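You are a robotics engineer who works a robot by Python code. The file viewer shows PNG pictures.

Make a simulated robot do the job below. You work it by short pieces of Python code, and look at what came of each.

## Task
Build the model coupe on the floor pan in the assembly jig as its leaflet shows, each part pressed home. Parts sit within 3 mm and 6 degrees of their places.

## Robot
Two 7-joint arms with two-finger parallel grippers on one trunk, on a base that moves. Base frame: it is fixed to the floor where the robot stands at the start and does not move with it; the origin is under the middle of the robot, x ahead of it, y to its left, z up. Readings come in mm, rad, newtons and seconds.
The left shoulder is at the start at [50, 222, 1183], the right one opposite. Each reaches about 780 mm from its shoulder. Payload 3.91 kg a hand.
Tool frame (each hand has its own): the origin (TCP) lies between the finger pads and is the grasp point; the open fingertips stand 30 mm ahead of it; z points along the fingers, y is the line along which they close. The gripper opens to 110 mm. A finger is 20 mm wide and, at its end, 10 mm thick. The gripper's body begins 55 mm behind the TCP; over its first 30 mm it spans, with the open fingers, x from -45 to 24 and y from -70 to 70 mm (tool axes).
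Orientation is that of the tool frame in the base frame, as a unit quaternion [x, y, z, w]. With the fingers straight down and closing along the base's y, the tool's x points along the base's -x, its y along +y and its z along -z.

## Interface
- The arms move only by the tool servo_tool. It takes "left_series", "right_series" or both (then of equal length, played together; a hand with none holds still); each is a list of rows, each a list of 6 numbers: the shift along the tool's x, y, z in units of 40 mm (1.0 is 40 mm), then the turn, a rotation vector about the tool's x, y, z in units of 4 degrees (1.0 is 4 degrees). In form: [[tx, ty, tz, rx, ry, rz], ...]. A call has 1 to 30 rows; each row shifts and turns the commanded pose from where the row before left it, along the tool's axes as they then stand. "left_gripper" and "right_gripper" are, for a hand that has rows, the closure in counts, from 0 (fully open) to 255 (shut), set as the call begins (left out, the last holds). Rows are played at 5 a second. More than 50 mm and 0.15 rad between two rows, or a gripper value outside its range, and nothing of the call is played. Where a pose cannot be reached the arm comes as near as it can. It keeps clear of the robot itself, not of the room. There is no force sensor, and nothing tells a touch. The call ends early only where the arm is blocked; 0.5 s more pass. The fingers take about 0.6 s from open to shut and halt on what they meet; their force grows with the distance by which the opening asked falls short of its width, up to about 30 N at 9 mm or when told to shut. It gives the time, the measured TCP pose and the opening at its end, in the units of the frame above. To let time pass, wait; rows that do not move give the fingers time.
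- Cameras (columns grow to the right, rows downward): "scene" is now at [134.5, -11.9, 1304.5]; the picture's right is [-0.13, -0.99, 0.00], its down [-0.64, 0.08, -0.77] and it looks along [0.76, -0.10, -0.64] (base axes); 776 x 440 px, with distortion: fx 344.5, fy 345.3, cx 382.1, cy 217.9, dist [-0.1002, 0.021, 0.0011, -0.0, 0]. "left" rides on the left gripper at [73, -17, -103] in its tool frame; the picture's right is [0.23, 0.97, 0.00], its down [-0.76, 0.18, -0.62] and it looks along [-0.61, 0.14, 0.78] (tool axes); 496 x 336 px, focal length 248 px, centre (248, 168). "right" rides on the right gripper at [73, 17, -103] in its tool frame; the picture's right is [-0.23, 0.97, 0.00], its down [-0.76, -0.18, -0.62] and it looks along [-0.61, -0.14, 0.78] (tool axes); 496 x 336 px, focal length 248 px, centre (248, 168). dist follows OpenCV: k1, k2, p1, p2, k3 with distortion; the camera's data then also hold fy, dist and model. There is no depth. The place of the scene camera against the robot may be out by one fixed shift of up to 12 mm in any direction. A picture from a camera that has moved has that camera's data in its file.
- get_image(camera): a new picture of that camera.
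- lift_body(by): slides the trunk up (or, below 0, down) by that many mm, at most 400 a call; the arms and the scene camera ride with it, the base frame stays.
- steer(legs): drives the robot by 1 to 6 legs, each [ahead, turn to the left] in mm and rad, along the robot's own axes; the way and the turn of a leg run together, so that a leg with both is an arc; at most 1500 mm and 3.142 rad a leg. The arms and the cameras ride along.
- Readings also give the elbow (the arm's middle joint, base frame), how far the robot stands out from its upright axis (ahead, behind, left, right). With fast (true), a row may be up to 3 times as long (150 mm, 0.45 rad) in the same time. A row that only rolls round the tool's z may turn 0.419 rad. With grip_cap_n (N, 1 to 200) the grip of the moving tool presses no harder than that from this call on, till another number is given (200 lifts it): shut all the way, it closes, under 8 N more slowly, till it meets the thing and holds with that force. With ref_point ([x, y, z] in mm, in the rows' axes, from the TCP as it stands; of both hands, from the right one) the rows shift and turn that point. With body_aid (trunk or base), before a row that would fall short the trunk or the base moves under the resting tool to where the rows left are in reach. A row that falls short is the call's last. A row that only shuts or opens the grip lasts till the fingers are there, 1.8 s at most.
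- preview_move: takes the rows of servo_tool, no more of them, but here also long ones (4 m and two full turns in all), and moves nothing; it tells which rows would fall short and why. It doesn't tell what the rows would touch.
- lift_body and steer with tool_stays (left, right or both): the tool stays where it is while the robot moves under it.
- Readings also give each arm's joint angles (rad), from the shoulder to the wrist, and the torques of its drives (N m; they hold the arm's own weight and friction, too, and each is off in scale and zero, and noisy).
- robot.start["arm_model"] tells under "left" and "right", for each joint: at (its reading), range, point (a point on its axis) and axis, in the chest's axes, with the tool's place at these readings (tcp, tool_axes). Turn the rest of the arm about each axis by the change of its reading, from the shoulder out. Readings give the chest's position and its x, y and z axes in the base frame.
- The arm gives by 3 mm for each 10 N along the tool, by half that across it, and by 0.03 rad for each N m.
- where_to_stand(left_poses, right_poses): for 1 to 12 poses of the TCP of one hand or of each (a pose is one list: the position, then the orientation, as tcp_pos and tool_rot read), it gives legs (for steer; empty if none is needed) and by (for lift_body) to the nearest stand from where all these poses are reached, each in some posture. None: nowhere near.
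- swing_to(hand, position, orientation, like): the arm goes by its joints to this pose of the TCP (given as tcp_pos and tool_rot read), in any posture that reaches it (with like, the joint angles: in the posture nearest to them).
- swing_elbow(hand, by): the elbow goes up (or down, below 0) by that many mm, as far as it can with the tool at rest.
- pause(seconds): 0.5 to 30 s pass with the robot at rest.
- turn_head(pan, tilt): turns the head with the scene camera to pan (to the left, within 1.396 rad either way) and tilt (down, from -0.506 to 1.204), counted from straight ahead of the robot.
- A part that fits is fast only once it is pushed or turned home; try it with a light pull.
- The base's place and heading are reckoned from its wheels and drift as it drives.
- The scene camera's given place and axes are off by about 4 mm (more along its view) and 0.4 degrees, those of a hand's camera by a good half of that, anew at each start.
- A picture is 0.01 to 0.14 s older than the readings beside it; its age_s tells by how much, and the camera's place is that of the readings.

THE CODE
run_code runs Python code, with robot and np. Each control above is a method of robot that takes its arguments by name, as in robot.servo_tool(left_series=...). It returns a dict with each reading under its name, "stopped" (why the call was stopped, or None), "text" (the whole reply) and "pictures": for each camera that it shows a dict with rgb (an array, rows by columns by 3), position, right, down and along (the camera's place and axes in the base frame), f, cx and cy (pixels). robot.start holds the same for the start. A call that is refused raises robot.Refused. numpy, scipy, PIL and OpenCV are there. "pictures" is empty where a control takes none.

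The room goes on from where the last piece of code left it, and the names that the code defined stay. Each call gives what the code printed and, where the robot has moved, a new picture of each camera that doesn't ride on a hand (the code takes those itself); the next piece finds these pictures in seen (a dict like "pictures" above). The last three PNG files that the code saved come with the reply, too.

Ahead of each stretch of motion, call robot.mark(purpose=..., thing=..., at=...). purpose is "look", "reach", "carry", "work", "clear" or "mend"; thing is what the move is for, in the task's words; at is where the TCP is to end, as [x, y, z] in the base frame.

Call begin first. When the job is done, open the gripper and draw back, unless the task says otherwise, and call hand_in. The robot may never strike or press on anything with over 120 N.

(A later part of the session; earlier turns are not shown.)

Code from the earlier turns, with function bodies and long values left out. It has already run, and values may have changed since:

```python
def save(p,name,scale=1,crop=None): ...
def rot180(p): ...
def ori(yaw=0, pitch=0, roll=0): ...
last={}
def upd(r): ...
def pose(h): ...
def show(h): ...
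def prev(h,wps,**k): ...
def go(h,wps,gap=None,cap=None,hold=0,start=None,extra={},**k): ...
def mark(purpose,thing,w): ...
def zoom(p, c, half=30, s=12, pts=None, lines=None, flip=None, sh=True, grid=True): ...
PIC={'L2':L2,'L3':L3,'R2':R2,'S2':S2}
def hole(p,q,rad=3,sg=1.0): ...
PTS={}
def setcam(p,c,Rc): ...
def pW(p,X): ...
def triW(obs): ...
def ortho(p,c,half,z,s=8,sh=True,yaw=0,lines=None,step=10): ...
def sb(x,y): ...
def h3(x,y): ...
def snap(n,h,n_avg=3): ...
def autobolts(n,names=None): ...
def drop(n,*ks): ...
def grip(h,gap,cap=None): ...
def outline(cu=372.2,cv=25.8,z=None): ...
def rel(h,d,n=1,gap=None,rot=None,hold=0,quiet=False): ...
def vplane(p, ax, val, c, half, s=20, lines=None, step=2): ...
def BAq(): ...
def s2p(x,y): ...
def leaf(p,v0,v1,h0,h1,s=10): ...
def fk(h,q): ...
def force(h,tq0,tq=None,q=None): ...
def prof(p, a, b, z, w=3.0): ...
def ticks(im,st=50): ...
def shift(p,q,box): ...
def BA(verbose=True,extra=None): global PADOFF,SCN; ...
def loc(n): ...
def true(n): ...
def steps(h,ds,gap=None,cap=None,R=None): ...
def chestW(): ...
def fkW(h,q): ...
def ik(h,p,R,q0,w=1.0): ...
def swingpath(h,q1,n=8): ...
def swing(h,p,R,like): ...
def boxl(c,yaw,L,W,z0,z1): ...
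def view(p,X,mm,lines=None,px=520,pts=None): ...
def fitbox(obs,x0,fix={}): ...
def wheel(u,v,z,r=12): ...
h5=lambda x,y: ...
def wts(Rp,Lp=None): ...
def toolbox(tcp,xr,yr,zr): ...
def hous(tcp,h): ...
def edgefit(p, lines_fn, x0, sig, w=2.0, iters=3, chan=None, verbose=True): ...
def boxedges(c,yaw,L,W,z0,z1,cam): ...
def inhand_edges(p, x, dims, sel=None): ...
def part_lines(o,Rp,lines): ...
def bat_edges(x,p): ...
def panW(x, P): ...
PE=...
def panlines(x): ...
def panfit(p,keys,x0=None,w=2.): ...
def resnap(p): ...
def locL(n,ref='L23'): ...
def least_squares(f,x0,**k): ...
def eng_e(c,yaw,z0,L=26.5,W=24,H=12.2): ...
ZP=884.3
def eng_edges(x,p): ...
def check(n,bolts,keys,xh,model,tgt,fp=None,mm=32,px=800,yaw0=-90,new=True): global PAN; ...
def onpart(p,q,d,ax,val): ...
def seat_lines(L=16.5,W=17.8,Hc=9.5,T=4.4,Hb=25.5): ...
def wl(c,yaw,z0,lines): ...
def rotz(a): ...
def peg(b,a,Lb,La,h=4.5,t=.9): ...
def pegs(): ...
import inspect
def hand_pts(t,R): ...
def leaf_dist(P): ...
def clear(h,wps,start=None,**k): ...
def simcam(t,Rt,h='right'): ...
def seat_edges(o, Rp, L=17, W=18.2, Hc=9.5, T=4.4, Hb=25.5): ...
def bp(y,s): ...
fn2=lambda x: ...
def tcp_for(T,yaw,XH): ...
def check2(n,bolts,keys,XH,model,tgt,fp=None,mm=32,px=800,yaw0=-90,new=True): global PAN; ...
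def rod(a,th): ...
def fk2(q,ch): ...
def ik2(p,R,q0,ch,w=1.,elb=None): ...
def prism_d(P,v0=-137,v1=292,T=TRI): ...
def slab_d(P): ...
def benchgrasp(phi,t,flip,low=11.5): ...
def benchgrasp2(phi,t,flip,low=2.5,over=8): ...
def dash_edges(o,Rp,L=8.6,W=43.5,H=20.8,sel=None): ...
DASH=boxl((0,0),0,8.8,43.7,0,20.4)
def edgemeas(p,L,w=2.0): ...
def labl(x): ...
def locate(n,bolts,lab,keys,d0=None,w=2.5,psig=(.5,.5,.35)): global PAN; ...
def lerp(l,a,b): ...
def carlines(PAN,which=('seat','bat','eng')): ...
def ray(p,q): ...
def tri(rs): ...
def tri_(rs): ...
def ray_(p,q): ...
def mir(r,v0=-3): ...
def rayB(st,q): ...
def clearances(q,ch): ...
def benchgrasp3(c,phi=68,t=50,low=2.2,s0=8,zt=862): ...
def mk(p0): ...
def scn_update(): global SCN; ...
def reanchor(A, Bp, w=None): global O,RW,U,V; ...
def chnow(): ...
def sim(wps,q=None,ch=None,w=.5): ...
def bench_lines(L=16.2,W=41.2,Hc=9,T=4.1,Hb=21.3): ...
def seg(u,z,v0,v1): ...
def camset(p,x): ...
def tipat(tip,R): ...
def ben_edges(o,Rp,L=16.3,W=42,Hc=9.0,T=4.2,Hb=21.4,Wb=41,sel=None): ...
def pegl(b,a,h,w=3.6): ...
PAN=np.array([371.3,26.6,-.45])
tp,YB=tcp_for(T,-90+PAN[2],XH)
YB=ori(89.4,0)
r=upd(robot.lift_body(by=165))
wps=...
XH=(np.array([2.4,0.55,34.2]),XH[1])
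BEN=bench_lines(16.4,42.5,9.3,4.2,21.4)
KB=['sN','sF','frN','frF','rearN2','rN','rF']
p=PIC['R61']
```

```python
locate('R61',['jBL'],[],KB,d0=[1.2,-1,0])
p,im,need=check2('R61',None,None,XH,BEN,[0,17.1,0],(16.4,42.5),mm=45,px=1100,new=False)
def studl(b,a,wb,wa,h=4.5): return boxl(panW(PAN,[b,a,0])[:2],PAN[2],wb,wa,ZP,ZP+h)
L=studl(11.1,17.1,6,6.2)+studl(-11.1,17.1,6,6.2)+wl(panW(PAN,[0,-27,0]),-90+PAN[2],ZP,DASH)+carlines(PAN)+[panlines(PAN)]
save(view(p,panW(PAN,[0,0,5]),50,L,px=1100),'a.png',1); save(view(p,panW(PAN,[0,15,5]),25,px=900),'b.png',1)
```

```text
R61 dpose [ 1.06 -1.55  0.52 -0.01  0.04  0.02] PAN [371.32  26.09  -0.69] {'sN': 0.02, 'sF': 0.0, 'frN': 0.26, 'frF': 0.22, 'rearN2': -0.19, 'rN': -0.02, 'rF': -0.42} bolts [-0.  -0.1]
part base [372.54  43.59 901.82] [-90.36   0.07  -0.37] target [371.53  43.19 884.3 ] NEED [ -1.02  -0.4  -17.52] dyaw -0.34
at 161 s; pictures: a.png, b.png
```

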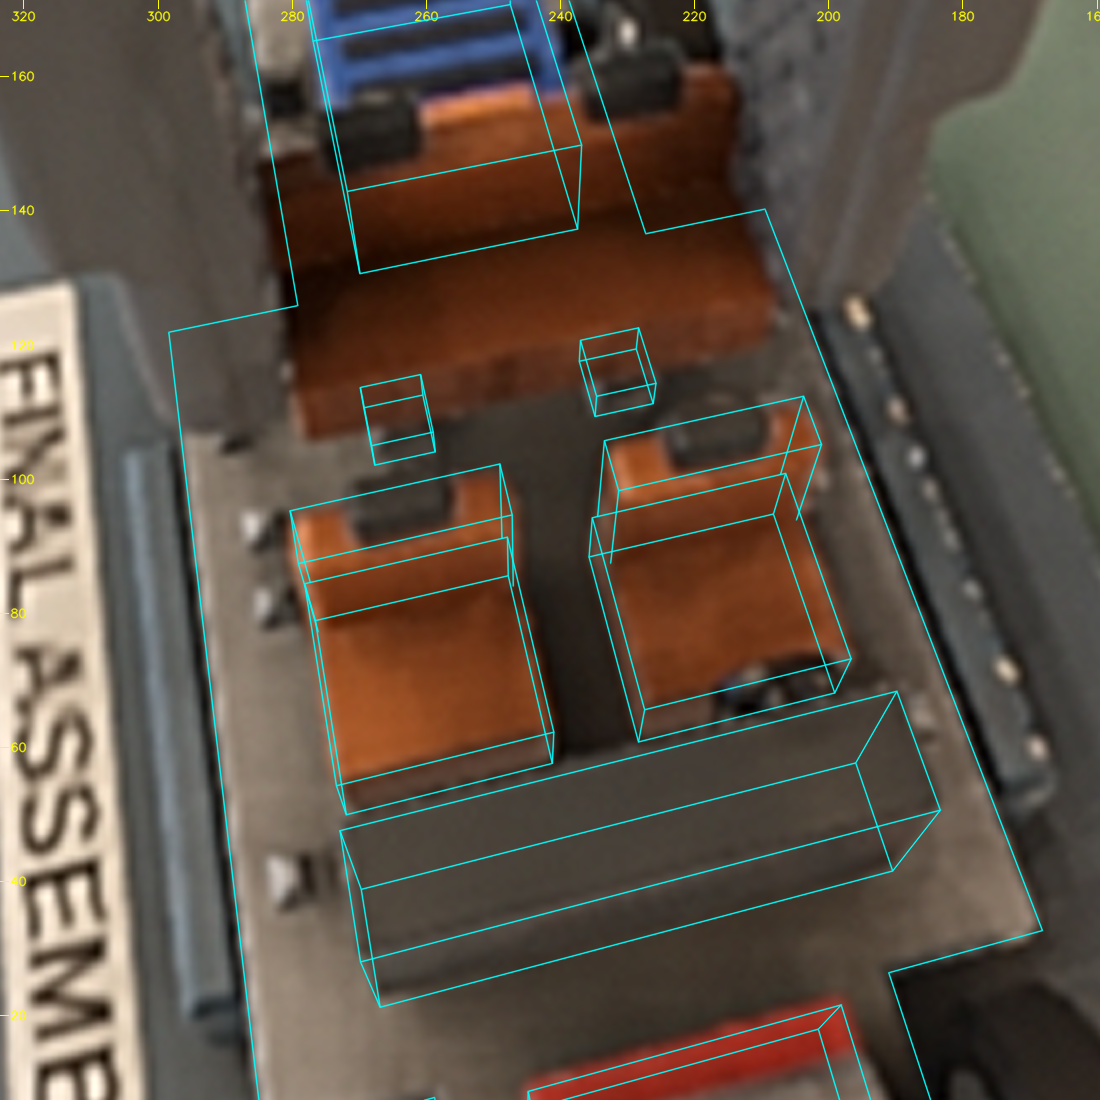

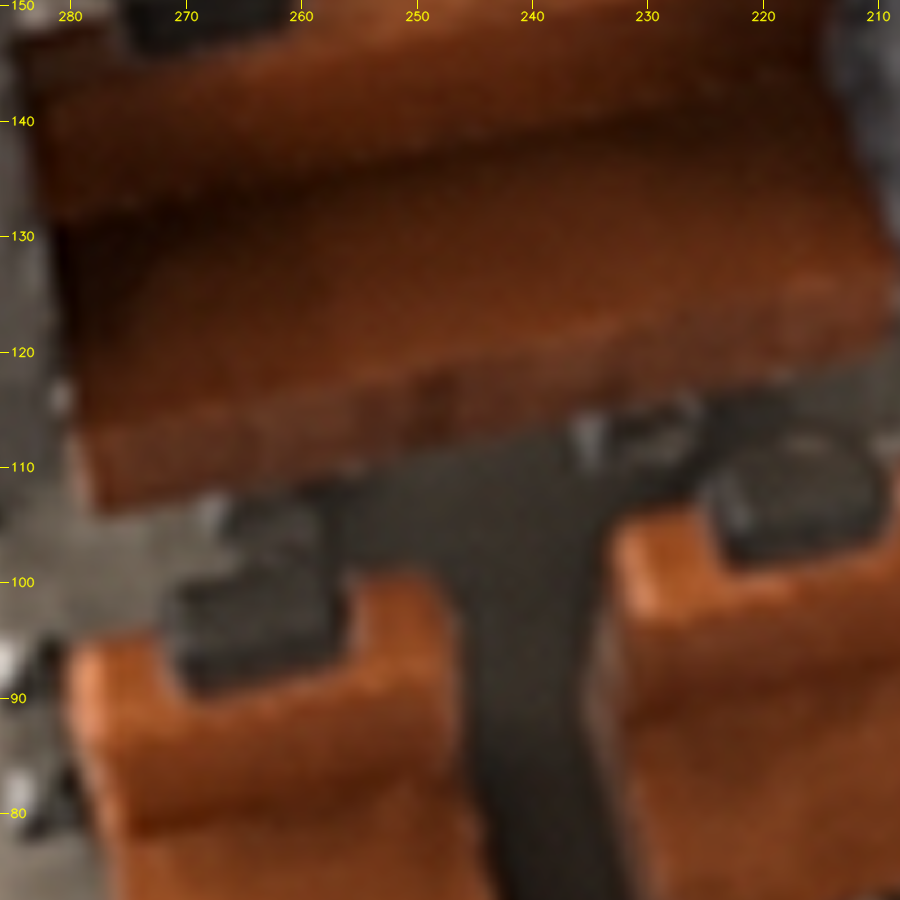

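```python
steps('right',[[-.9,-.1,-4,0,0,-.2],[0,0,-4.5],[0,0,-2.5]],R=YB)
free=last['right_joint torques']
p=snap('R62','right'); PAN=np.array([371.3,26.4,-.6])
locate('R62',['jBL'],[],['sN','sF','rearN2','rN','rF'],d0=[1,-1,.3])
p,im,need=check2('R62',None,None,XH,BEN,[0,17.1,0],(16.4,42.5),mm=45,px=900,new=False)
L=wl(panW(PAN,[0,-27,0]),-90+PAN[2],ZP,DASH)+carlines(PAN)+[panlines(PAN)]
save(np.hstack([im,view(p,panW(PAN,[0,-8,5]),45,L,px=900)]),'a.png',1)
```

```text
right W [370.782  46.839 924.3  ] yaw 89.38 pitch 0.13 roll 0.39 gap 41.2 stopped None t 162.1 q [1.374, 0.857, -1.562, 1.991, 1.401, -1.492, 0.454] elb [ 475.433 -222.874 1140.3  ]
   asked [ -0.9  -0.1 -11. ] moved [ -1.5  -0.7 -11.2] tq [13.85, 2.17, 4.34, 1.01, -0.06, 0.04, 0.01]
R62 dpose [ 1.53 -1.    0.59 -0.02  0.03  0.04] PAN [371.23  26.03  -0.62] {'sN': 0.0, 'sF': 0.0, 'rearN2': -0.17, 'rN': 0.22, 'rF': -0.44} bolts [-0.  -0.1]
part base [371.48  43.51 890.69] [-90.38   0.09  -0.42] target [371.42  43.13 884.3 ] NEED [-0.07 -0.38 -6.39] dyaw -0.24
at 162 s; pictures: scene, a.png
```

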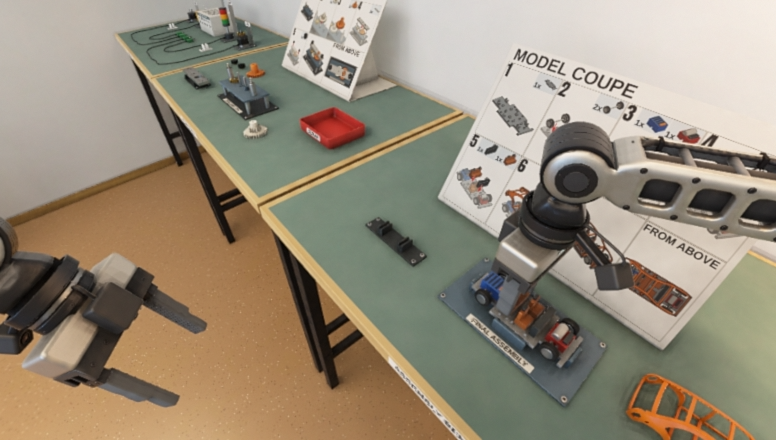

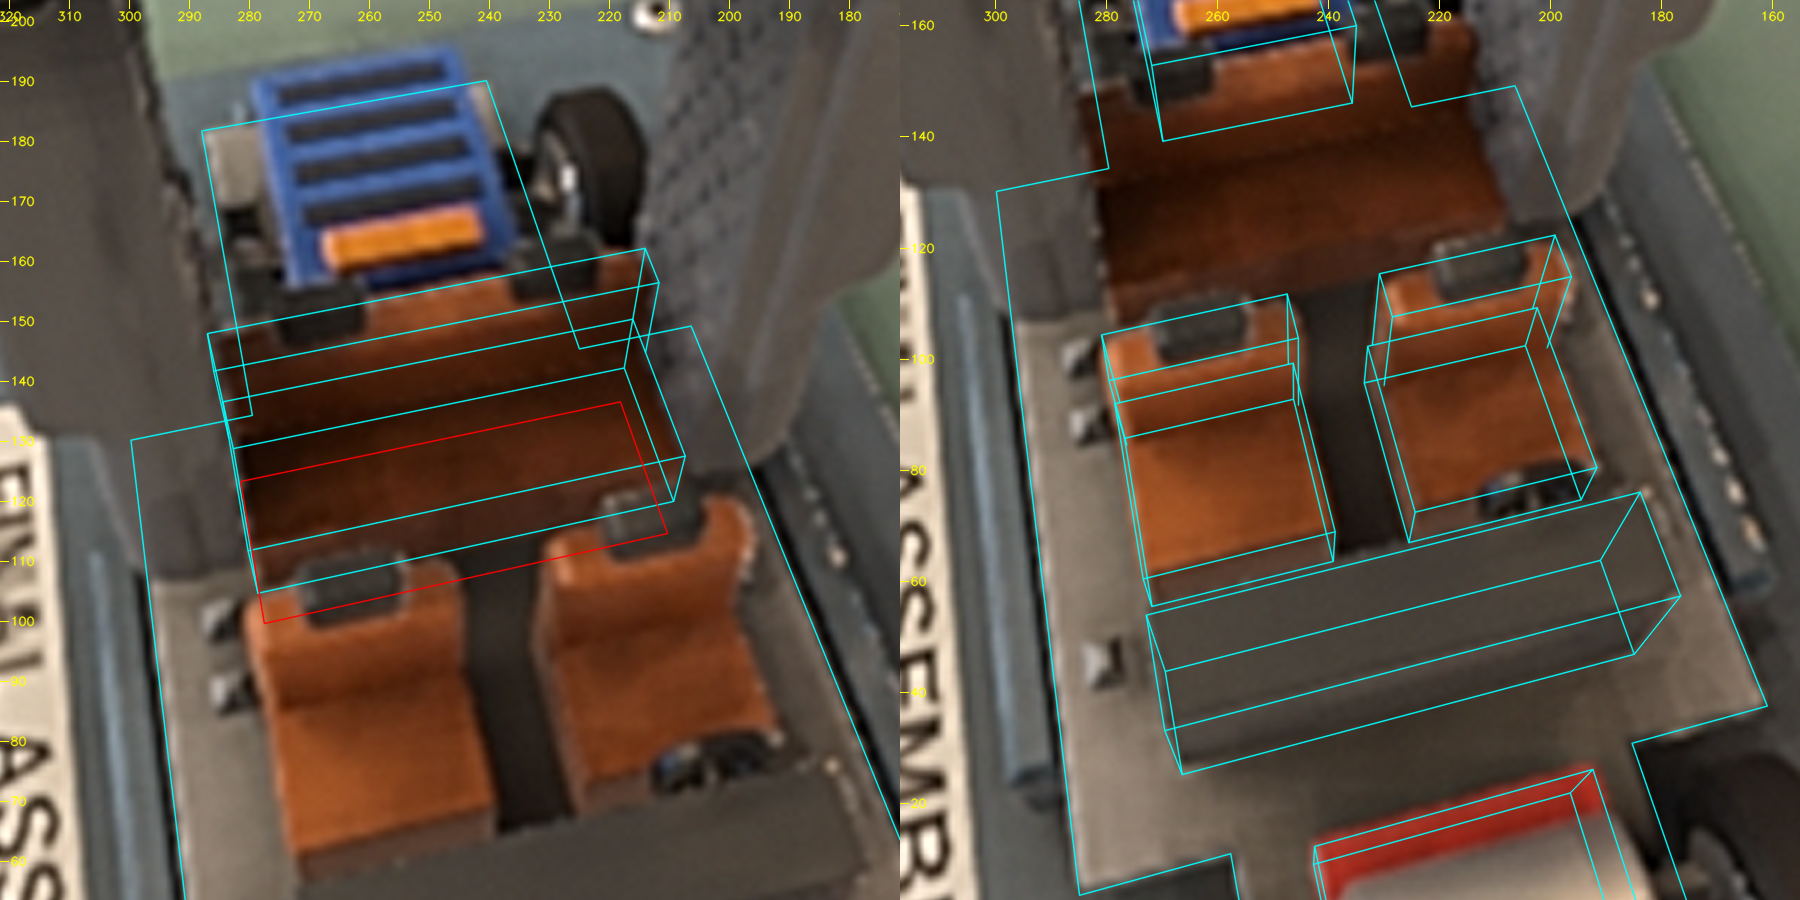

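```python
KB2=['sN','sF','frN','frF','rearN2','rN','rF']
steps('right',[[0,0,-2.0],[0,0,-2.2],[0,0,-2.2],[0,0,-1.8]],R=YB)
F,_=force('right',free); print(F)
p=snap('R63','right'); locate('R63',['jBL'],[],KB2,d0=[1,-1,.3])
p,im,need=check2('R63',None,None,XH,BEN,[0,17.1,0],(16.4,42.5),mm=40,px=900,new=False)
if abs(need[2])<1.5 and F[2]<9:
    mark('work','rear bench',pose('right')[0]+[0,0,-.3])
    steps('right',[[0,0,-2.5],[0,0,-2.5],[0,0,-2.8]],R=YB)
    print(force('right',free))
    p=snap('R64','right'); locate('R64',['jBL'],[],KB2,d0=[1,-1,.3])
    p,im,need=check2('R64',None,None,XH,BEN,[0,17.1,0],(16.4,42.5),mm=40,px=900,new=False)
s=snap('S23','scene')
save(np.hstack([im,view(s,panW(PAN,[0,17,5]),50,px=900)]),'a.png',1)
```

```text
right W [370.978  46.379 917.9  ] yaw 89.38 pitch 0.02 roll 0.16 gap 41.2 stopped None t 163.2 q [1.361, 0.855, -1.569, 1.986, 1.386, -1.482, 0.452] elb [ 478.001 -222.065 1133.2  ]
   asked [ 0.   0.  -8.2] moved [ 0.2 -0.5 -6.4] tq [12.82, 1.1, 3.74, 0.13, -0.22, 0.16, -0.01]
[-1.  -0.6  3.6]
R63 dpose [ 1.21 -1.19  0.59  0.01 -0.1   0.01] PAN [371.31  26.07  -0.8 ] {'sN': -0.01, 'sF': 0.03, 'frN': 0.21, 'frF': 0.27, 'rearN2': -0.34, 'rN': -0.1, 'rF': -0.69} bolts [-0. -0.]
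part base [371.53  42.89 884.29] [-90.33   0.16  -0.14] target [371.54  43.16 884.3 ] NEED [0.02 0.27 0.01] dyaw -0.46
right W [370.978  46.379 917.8  ] yaw 89.22 pitch 0.09 roll 0.07 gap 41.2 stopped None t 164.1 q [1.358, 0.853, -1.567, 1.983, 1.382, -1.482, 0.45] elb [ 478.001 -222.065 1133.2  ]
   asked [ 0.   0.  -7.8] moved [ 0.   0.  -0.1] tq [4.88, 0.04, 0.31, -1.41, -0.6, 0.86, -0.04]
(array([-3.8, -3.3, 24. ]), array([-1.82, -1.17,  1.52, -0.82, -0.09, -0.16, -0.05]))
R64 dpose [ 1.15 -1.16  0.68  0.01 -0.1  -0.01] PAN [371.23  26.15  -0.9 ] {'sN': -0.01, 'sF': 0.04, 'frN': 0.19, 'frF': 0.38, 'rearN2': -0.41, 'rN': -0.14, 'rF': -0.82} bolts [-0. -0.]
part base [371.49  42.95 884.28] [-90.43   0.2   -0.09] target [371.5   43.24 884.3 ] NEED [0.02 0.29 0.02] dyaw -0.47
at 164 s; pictures: scene, a.png
```

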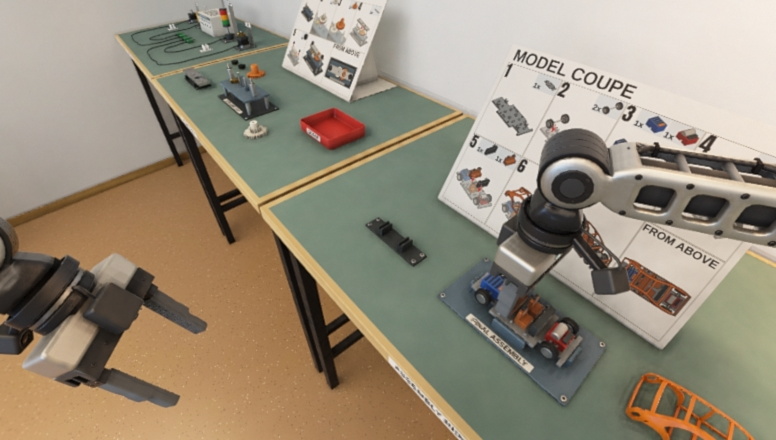

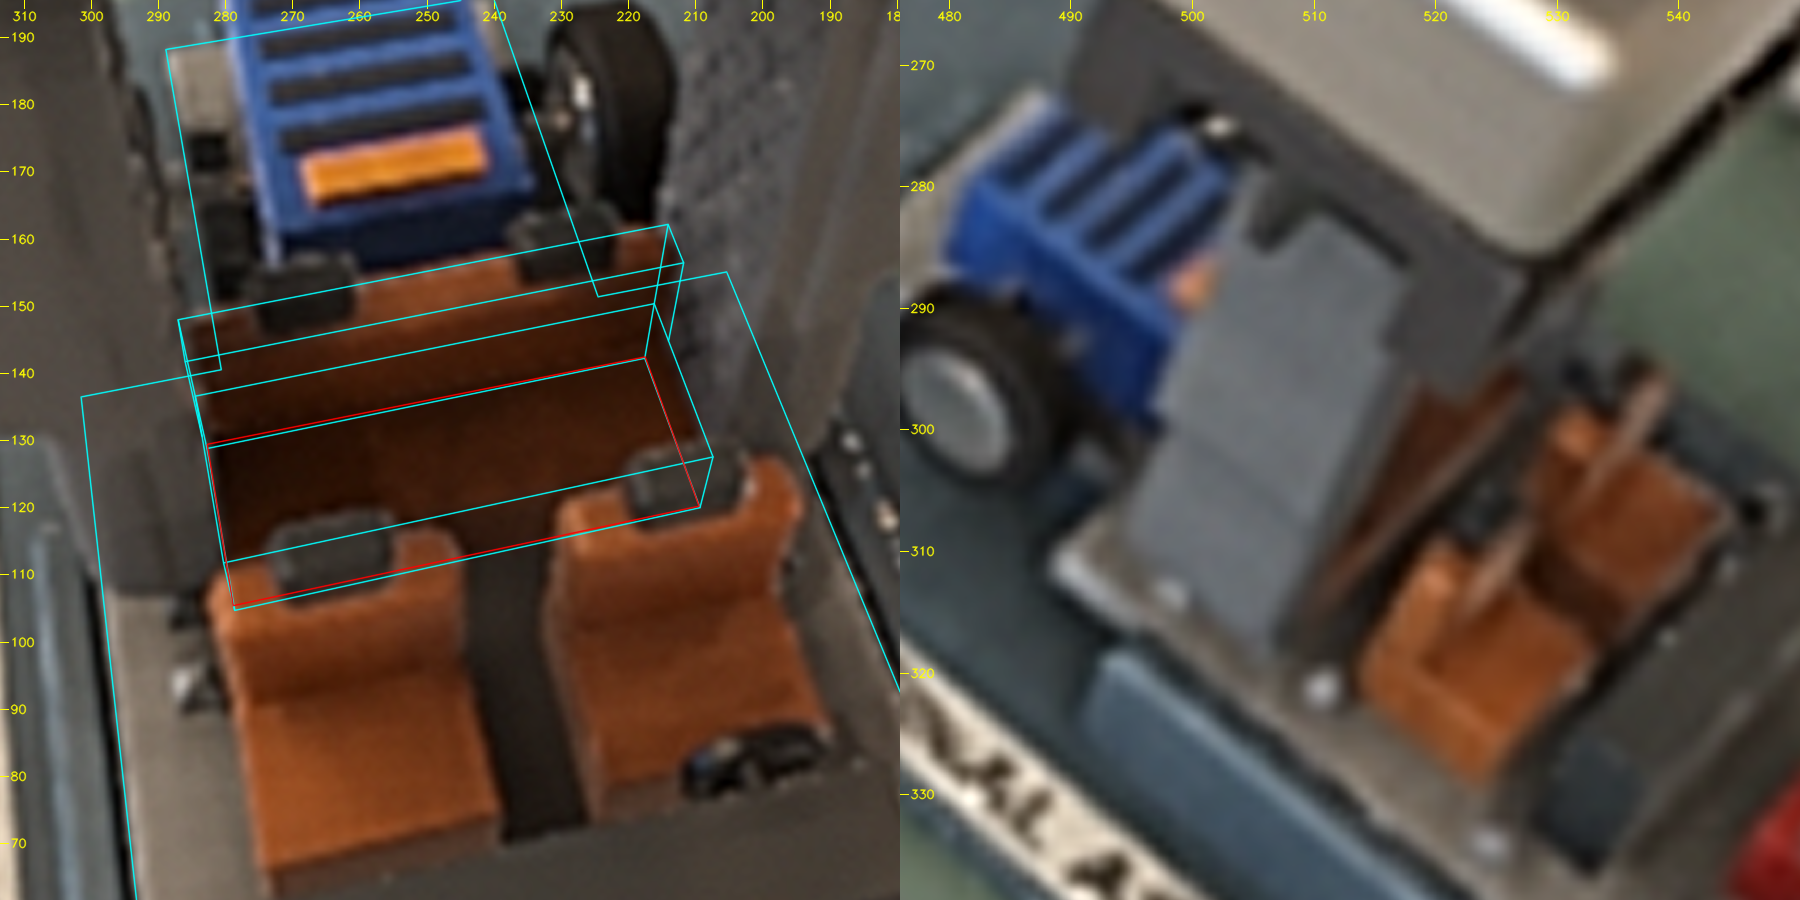

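```python
mark('work','rear bench',pose('right')[0]+[0,0,2])
steps('right',[[0,0,5],[0,0,4.6],[0,0,2.2]],R=YB)
print(force('right',free))
p=snap('R65','right'); s=snap('S24','scene')
a,b=PIC['R64'],PIC['R65']
print('bench',shift(a,b,(222,140,278,166)),'seats',shift(a,b,(195,70,282,128)),'batt',shift(a,b,(236,166,282,200)),'label',shift(a,b,(305,40,335,120)),'bolt',shift(a,b,(203,195,222,216)))
print('scene: car front',shift(PIC['S23'],s,(535,322,580,362)),'label',shift(PIC['S23'],s,(470,318,535,372)))
save(np.hstack([zoom(a,(245,125),90,4),zoom(b,(245,125),90,4)]),'a.png',1)
```

```text
right W [371.803  45.969 919.4  ] yaw 89.38 pitch 0.13 roll 0.39 gap 41.2 stopped None t 165.0 q [1.361, 0.859, -1.56, 1.99, 1.389, -1.485, 0.452] elb [ 476.127 -220.058 1133.2  ]
   asked [ 0.   0.  11.8] moved [ 0.8 -0.4  1.6] tq [14.9, 2.19, 4.6, 1.05, 0.04, 0.04, 0.0]
(array([ 0.1,  0. , -2. ]), array([ 0.4 ,  0.04, -0.29, -0.1 ,  0.07,  0.01, -0.01]))
bench [-0.14  0.01] seats [-0.14 -0.41] batt [-0.08  0.02] label [-0.74 -0.72] bolt [ 0.11 -0.81]
scene: car front [ 1.11 -0.07] label [0.38 0.36]
at 165 s; pictures: scene, a.png
```

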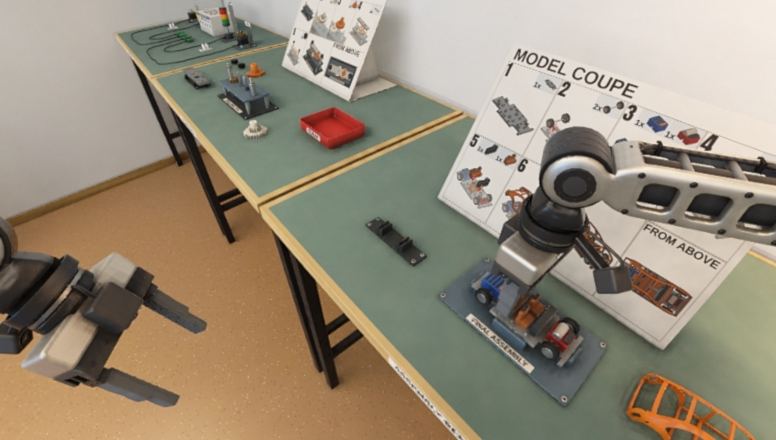

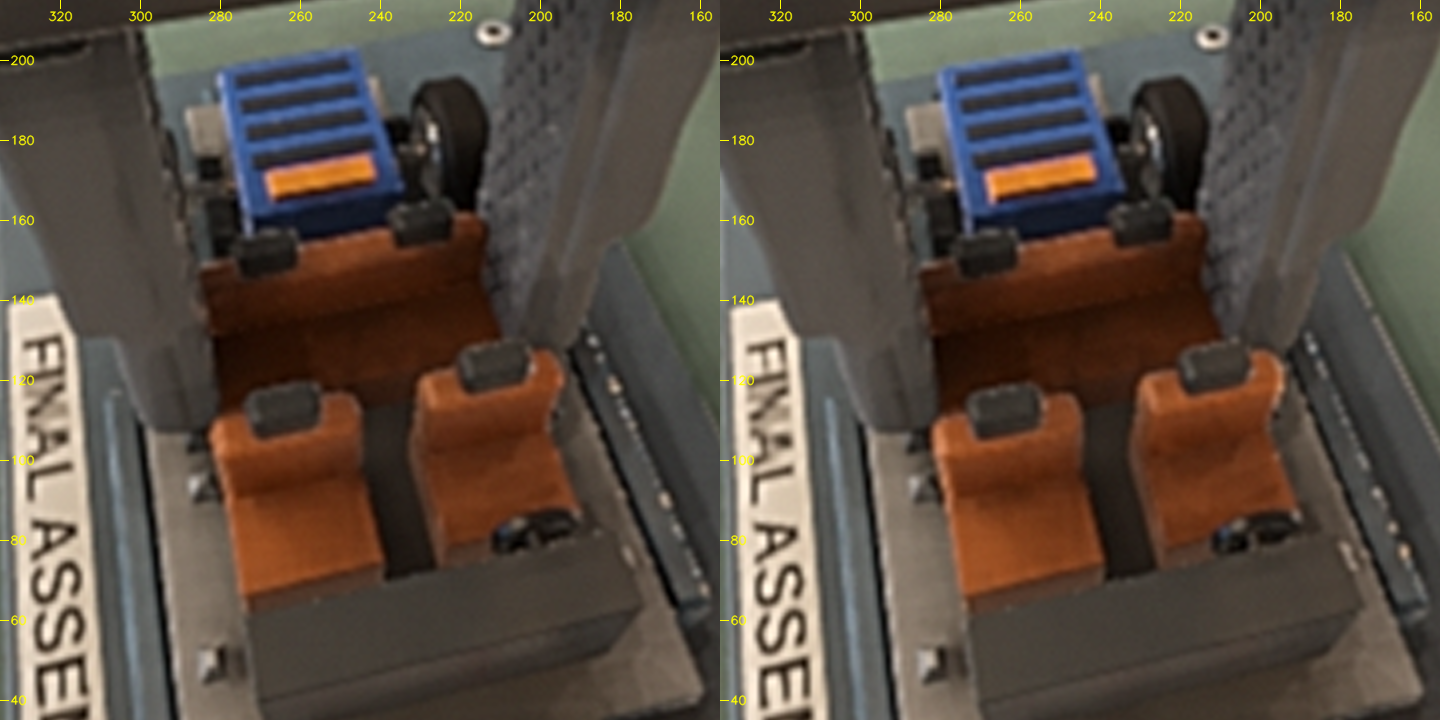

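```python
steps('right',[[0,0,1.5]],R=YB)
print(force('right',free))
p=snap('R66','right'); s=snap('S25','scene')
a,b=PIC['R64'],PIC['R66']
print('bench',shift(a,b,(222,140,278,166)),'seats',shift(a,b,(195,70,282,128)),'batt',shift(a,b,(236,166,282,200)),'label',shift(a,b,(305,40,335,120)),'bolt',shift(a,b,(203,195,222,216)))
print('scene: car front',shift(PIC['S23'],s,(535,322,580,362)),'rear wheel',shift(PIC['S23'],s,(472,285,492,308)),'label',shift(PIC['S23'],s,(470,318,535,372)))
save(np.hstack([zoom(a,(245,125),90,4),zoom(b,(245,125),90,4)]),'a.png',1)
```

```text
right W [370.566  45.965 921.2  ] yaw 89.38 pitch 0.29 roll 0.37 gap 41.2 stopped None t 165.5 q [1.363, 0.859, -1.559, 1.991, 1.393, -1.489, 0.452] elb [ 481.298 -221.643 1137.1  ]
   asked [0.  0.  1.5] moved [-1.2 -0.   1.8] tq [14.94, 2.04, 4.59, 0.88, 0.07, -0.09, 0.03]
(array([ 0.5,  0.4, -2.4]), array([ 0.41, -0.25, -0.27, -0.29,  0.08, -0.01,  0.02]))
bench [-0.11  0.01] seats [-0.15 -0.38] batt [-0.08  0.01] label [-1.64 -1.91] bolt [-0.12 -2.21]
scene: car front [ 1.35 -0.68] rear wheel [ 0.7  -1.54] label [0.3  0.33]
at 166 s; pictures: scene, a.png
```

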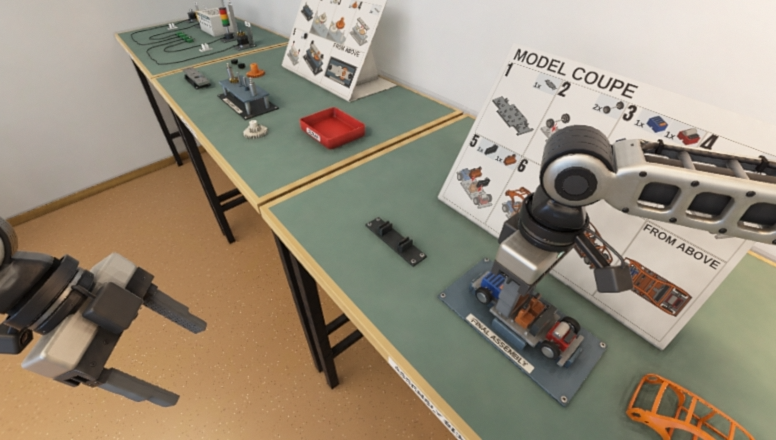

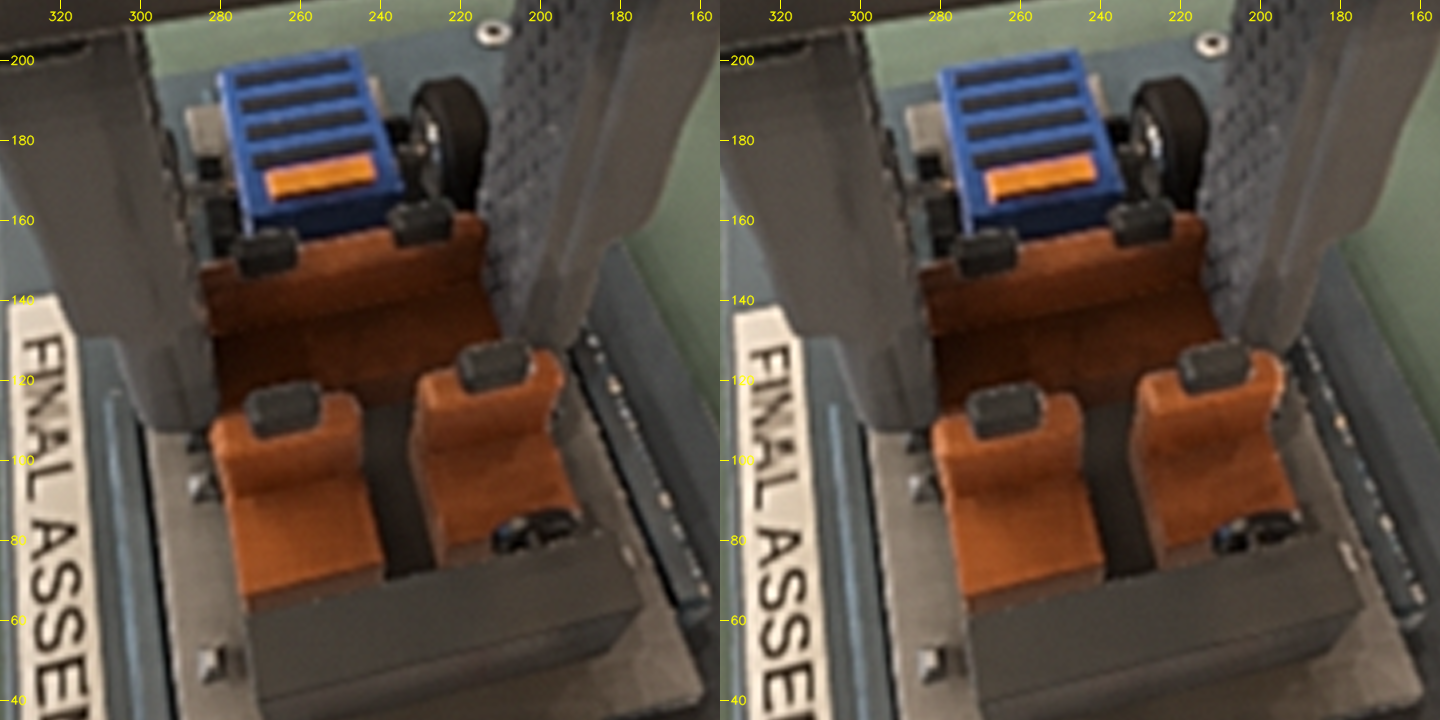

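```python
mark('clear','rear bench',pose('right')[0]+[0,0,60])
steps('right',[[0,0,-2],[0,0,-1.6]],R=YB); print(force('right',free))
p=snap('R67','right'); a=PIC['R63']
print('label',shift(a,p,(305,40,335,120)),'bolt',shift(a,p,(203,195,222,216)))
X=[385,-225,885]
save(np.hstack([view(PIC[n],X,95,px=900) for n in ['S15','S16']]),'a.png',1)
save(np.hstack([view(PIC[n],X,85,px=900) for n in ['R42','R43']]),'b.png',1)
save(np.hstack([view(PIC[n],X,95,px=900) for n in ['R2','R3']]),'c.png',1)
```

```text
right W [371.85   46.575 920.1  ] yaw 89.38 pitch 0.11 roll 0.23 gap 41.2 stopped None t 166.1 q [1.358, 0.857, -1.562, 1.988, 1.386, -1.485, 0.45] elb [ 476.059 -221.586 1135.5  ]
   asked [ 0.   0.  -3.6] moved [ 1.3  0.6 -1.1] tq [13.99, 1.2, 4.31, 0.5, -0.08, 0.08, -0.01]
(array([-0.3, -0.4,  0.3]), array([ 0.17, -0.81, -0.06, -0.49,  0.  , -0.07, -0.02]))
label [ 0.22 -0.6 ] bolt [ 0.29 -0.56]
at 166 s; pictures: scene, a.png, b.png, c.png
```

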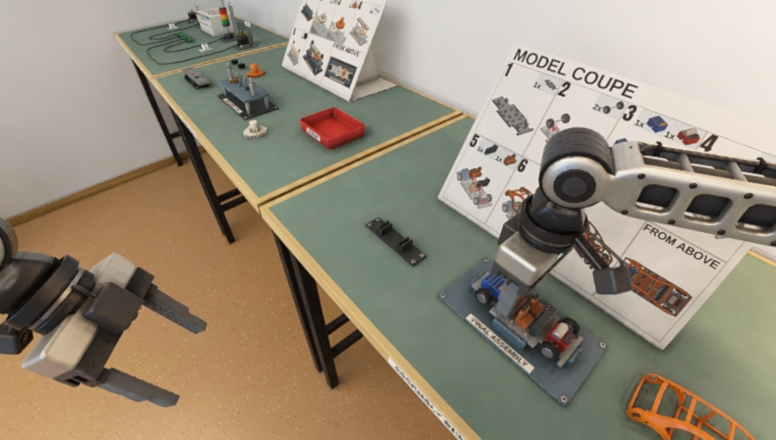

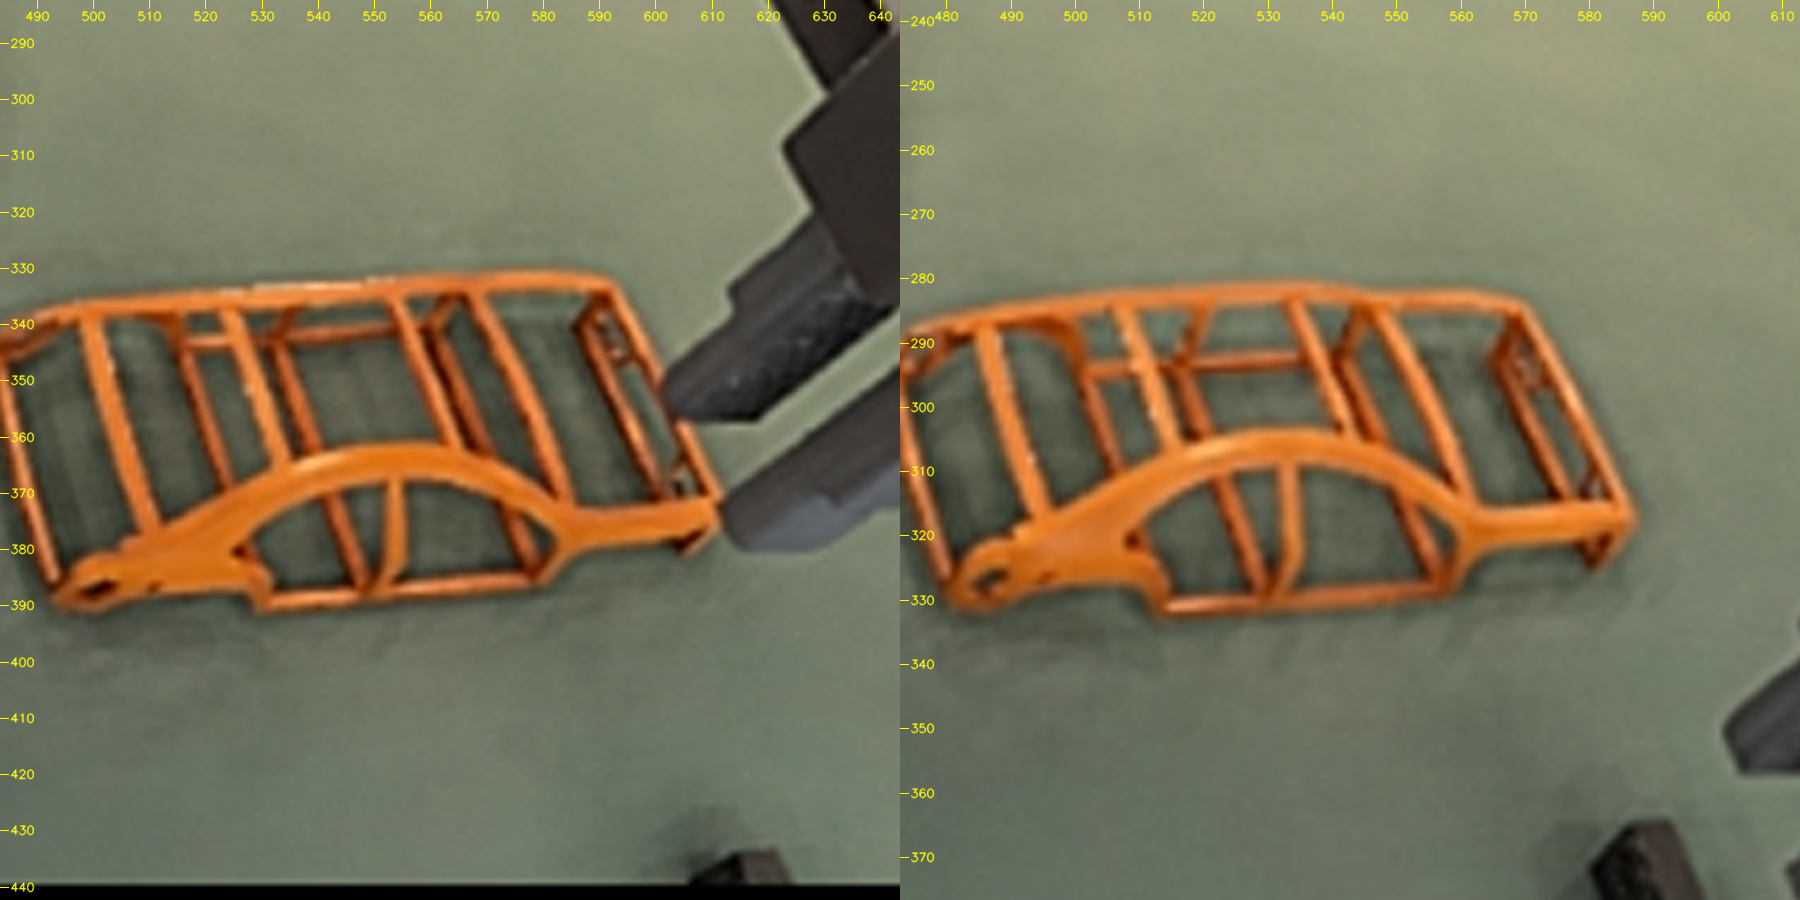

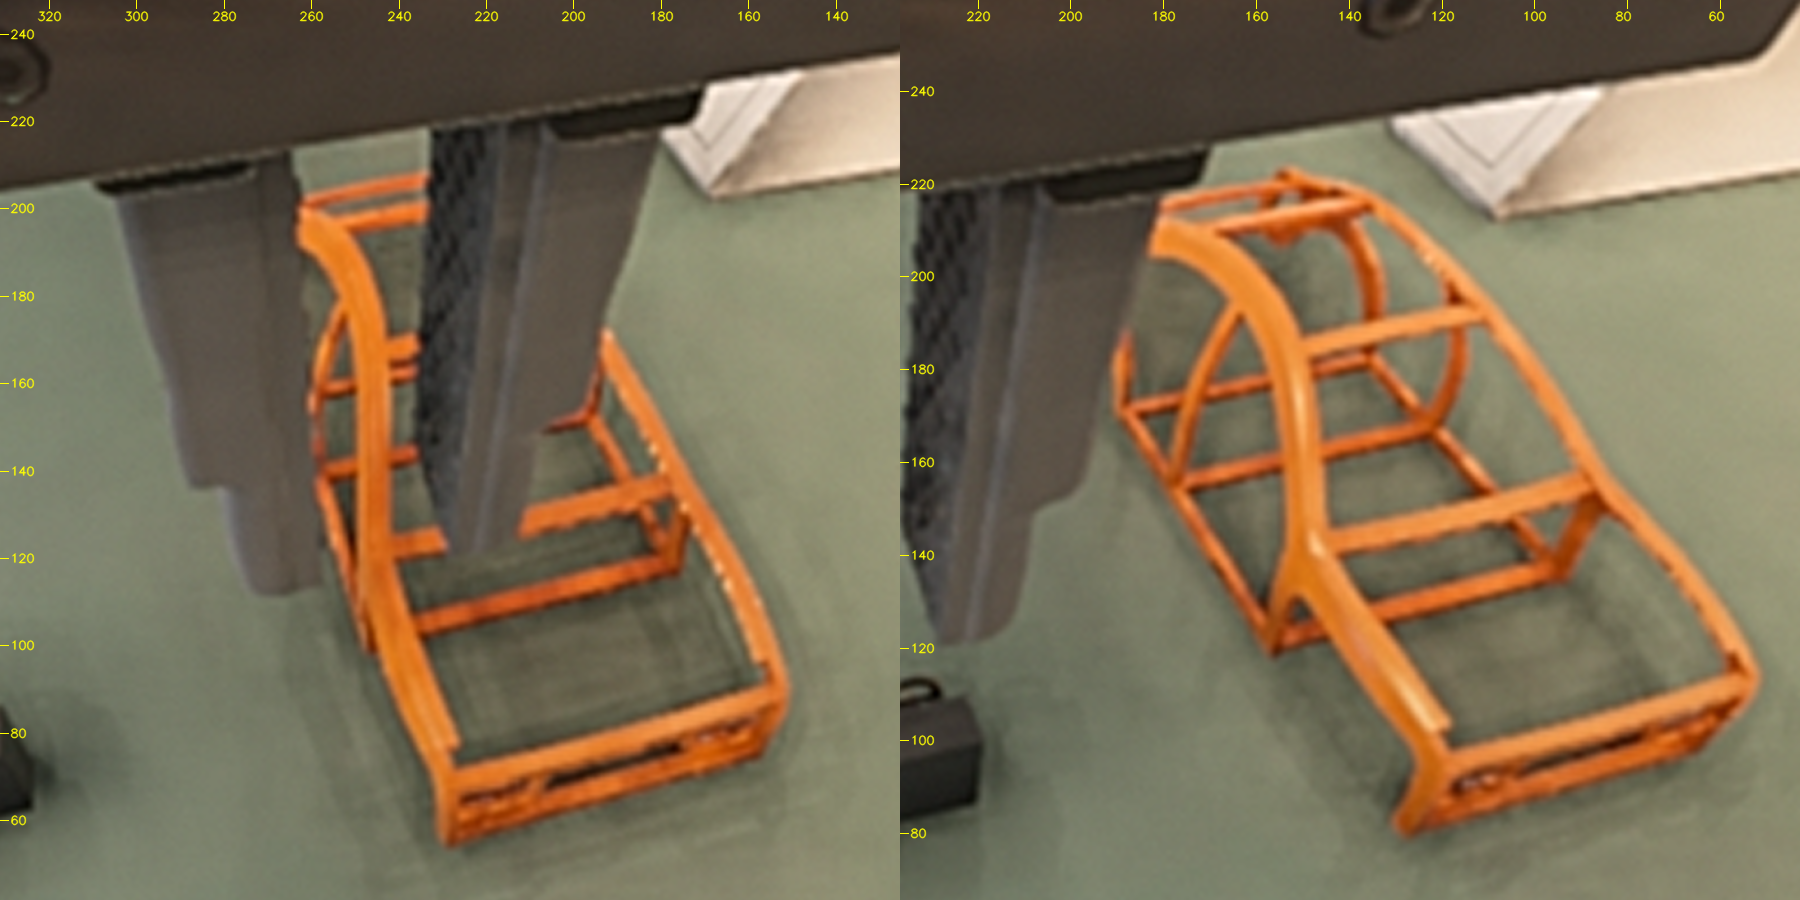

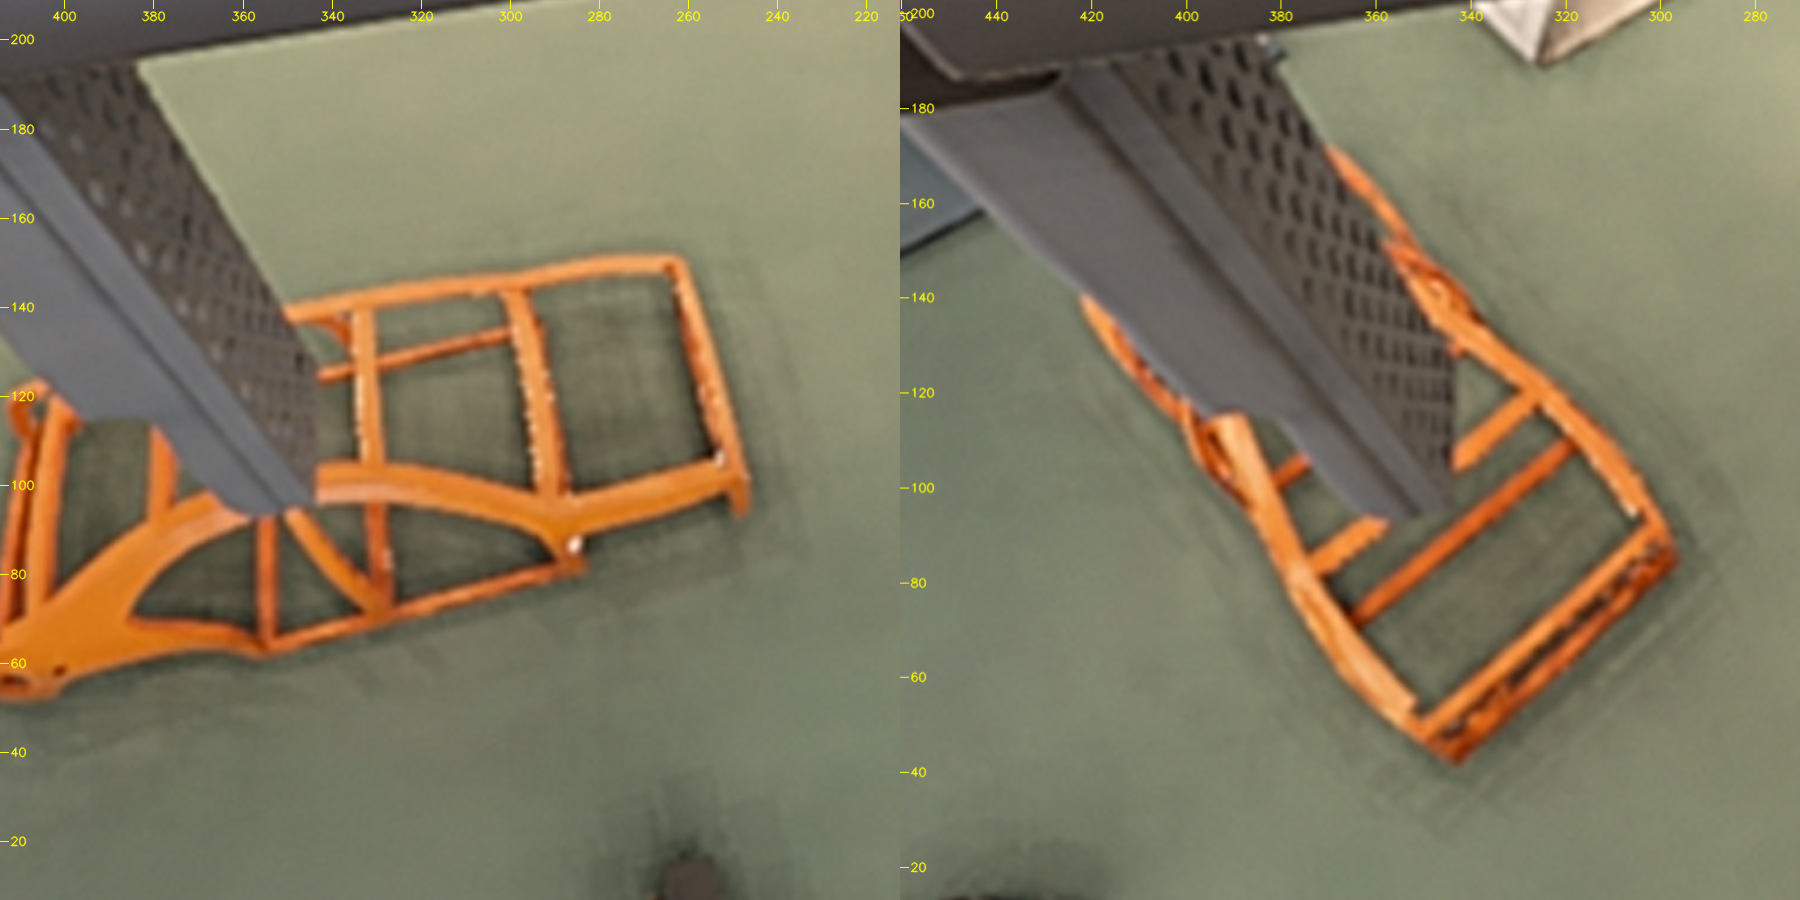

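```python
for n,p in PIC.items():
    if 'W' in p and n not in ('S21','R53'): setcam(p,*p['W'])
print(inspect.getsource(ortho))
save(np.hstack([ortho(PIC[n],(385,-222),90,864,5.5) for n in ['R43','R42']]),'a.png',1)
save(np.hstack([ortho(PIC[n],(385,-222),90,864,5.5) for n in ['S15','S16']]),'b.png',1)
save(np.hstack([ortho(PIC[n],(371.5,26.4),45,ZP+1.5,11) for n in ['R32','R64']]),'c.png',1)
```

```text
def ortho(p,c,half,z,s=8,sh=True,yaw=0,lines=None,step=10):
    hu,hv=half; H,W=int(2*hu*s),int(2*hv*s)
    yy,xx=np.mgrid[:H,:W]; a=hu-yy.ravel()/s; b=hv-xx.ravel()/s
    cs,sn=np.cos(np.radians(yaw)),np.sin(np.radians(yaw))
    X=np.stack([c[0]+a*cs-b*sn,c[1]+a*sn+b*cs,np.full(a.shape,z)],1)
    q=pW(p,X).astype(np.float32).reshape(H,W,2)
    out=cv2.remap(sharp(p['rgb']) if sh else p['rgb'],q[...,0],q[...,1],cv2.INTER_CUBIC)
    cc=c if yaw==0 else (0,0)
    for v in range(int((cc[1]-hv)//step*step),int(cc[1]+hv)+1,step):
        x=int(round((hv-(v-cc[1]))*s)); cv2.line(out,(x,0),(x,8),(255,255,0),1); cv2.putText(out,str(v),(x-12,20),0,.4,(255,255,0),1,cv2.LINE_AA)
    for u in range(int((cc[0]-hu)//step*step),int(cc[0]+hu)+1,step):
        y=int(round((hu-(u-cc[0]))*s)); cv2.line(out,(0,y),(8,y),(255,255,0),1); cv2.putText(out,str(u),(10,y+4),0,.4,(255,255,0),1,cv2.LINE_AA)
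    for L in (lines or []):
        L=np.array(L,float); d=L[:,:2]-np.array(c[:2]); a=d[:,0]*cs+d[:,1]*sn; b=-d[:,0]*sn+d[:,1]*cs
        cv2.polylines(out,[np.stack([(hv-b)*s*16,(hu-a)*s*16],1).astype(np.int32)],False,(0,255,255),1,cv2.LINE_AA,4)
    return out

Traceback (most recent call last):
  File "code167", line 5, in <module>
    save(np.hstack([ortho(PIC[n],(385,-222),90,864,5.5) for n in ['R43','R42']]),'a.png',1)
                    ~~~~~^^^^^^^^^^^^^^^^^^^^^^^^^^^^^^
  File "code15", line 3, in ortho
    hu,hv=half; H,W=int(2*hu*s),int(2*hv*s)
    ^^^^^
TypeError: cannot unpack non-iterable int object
at 166 s; pictures: none, as the robot has not moved
```

```python
save(np.vstack([ortho(PIC[n],(385,-222),(50,95),864,8) for n in ['R43','R42']]),'a.png',1)
save(np.vstack([ortho(PIC[n],(385,-222),(50,95),864,8) for n in ['S15','R2']]),'b.png',1)
save(np.hstack([ortho(PIC[n],(371.5,26.4),(40,42),ZP+1.5,11) for n in ['R32','R62']]),'c.png',1)
```

```text
at 166 s; pictures: a.png, b.png, c.png
```

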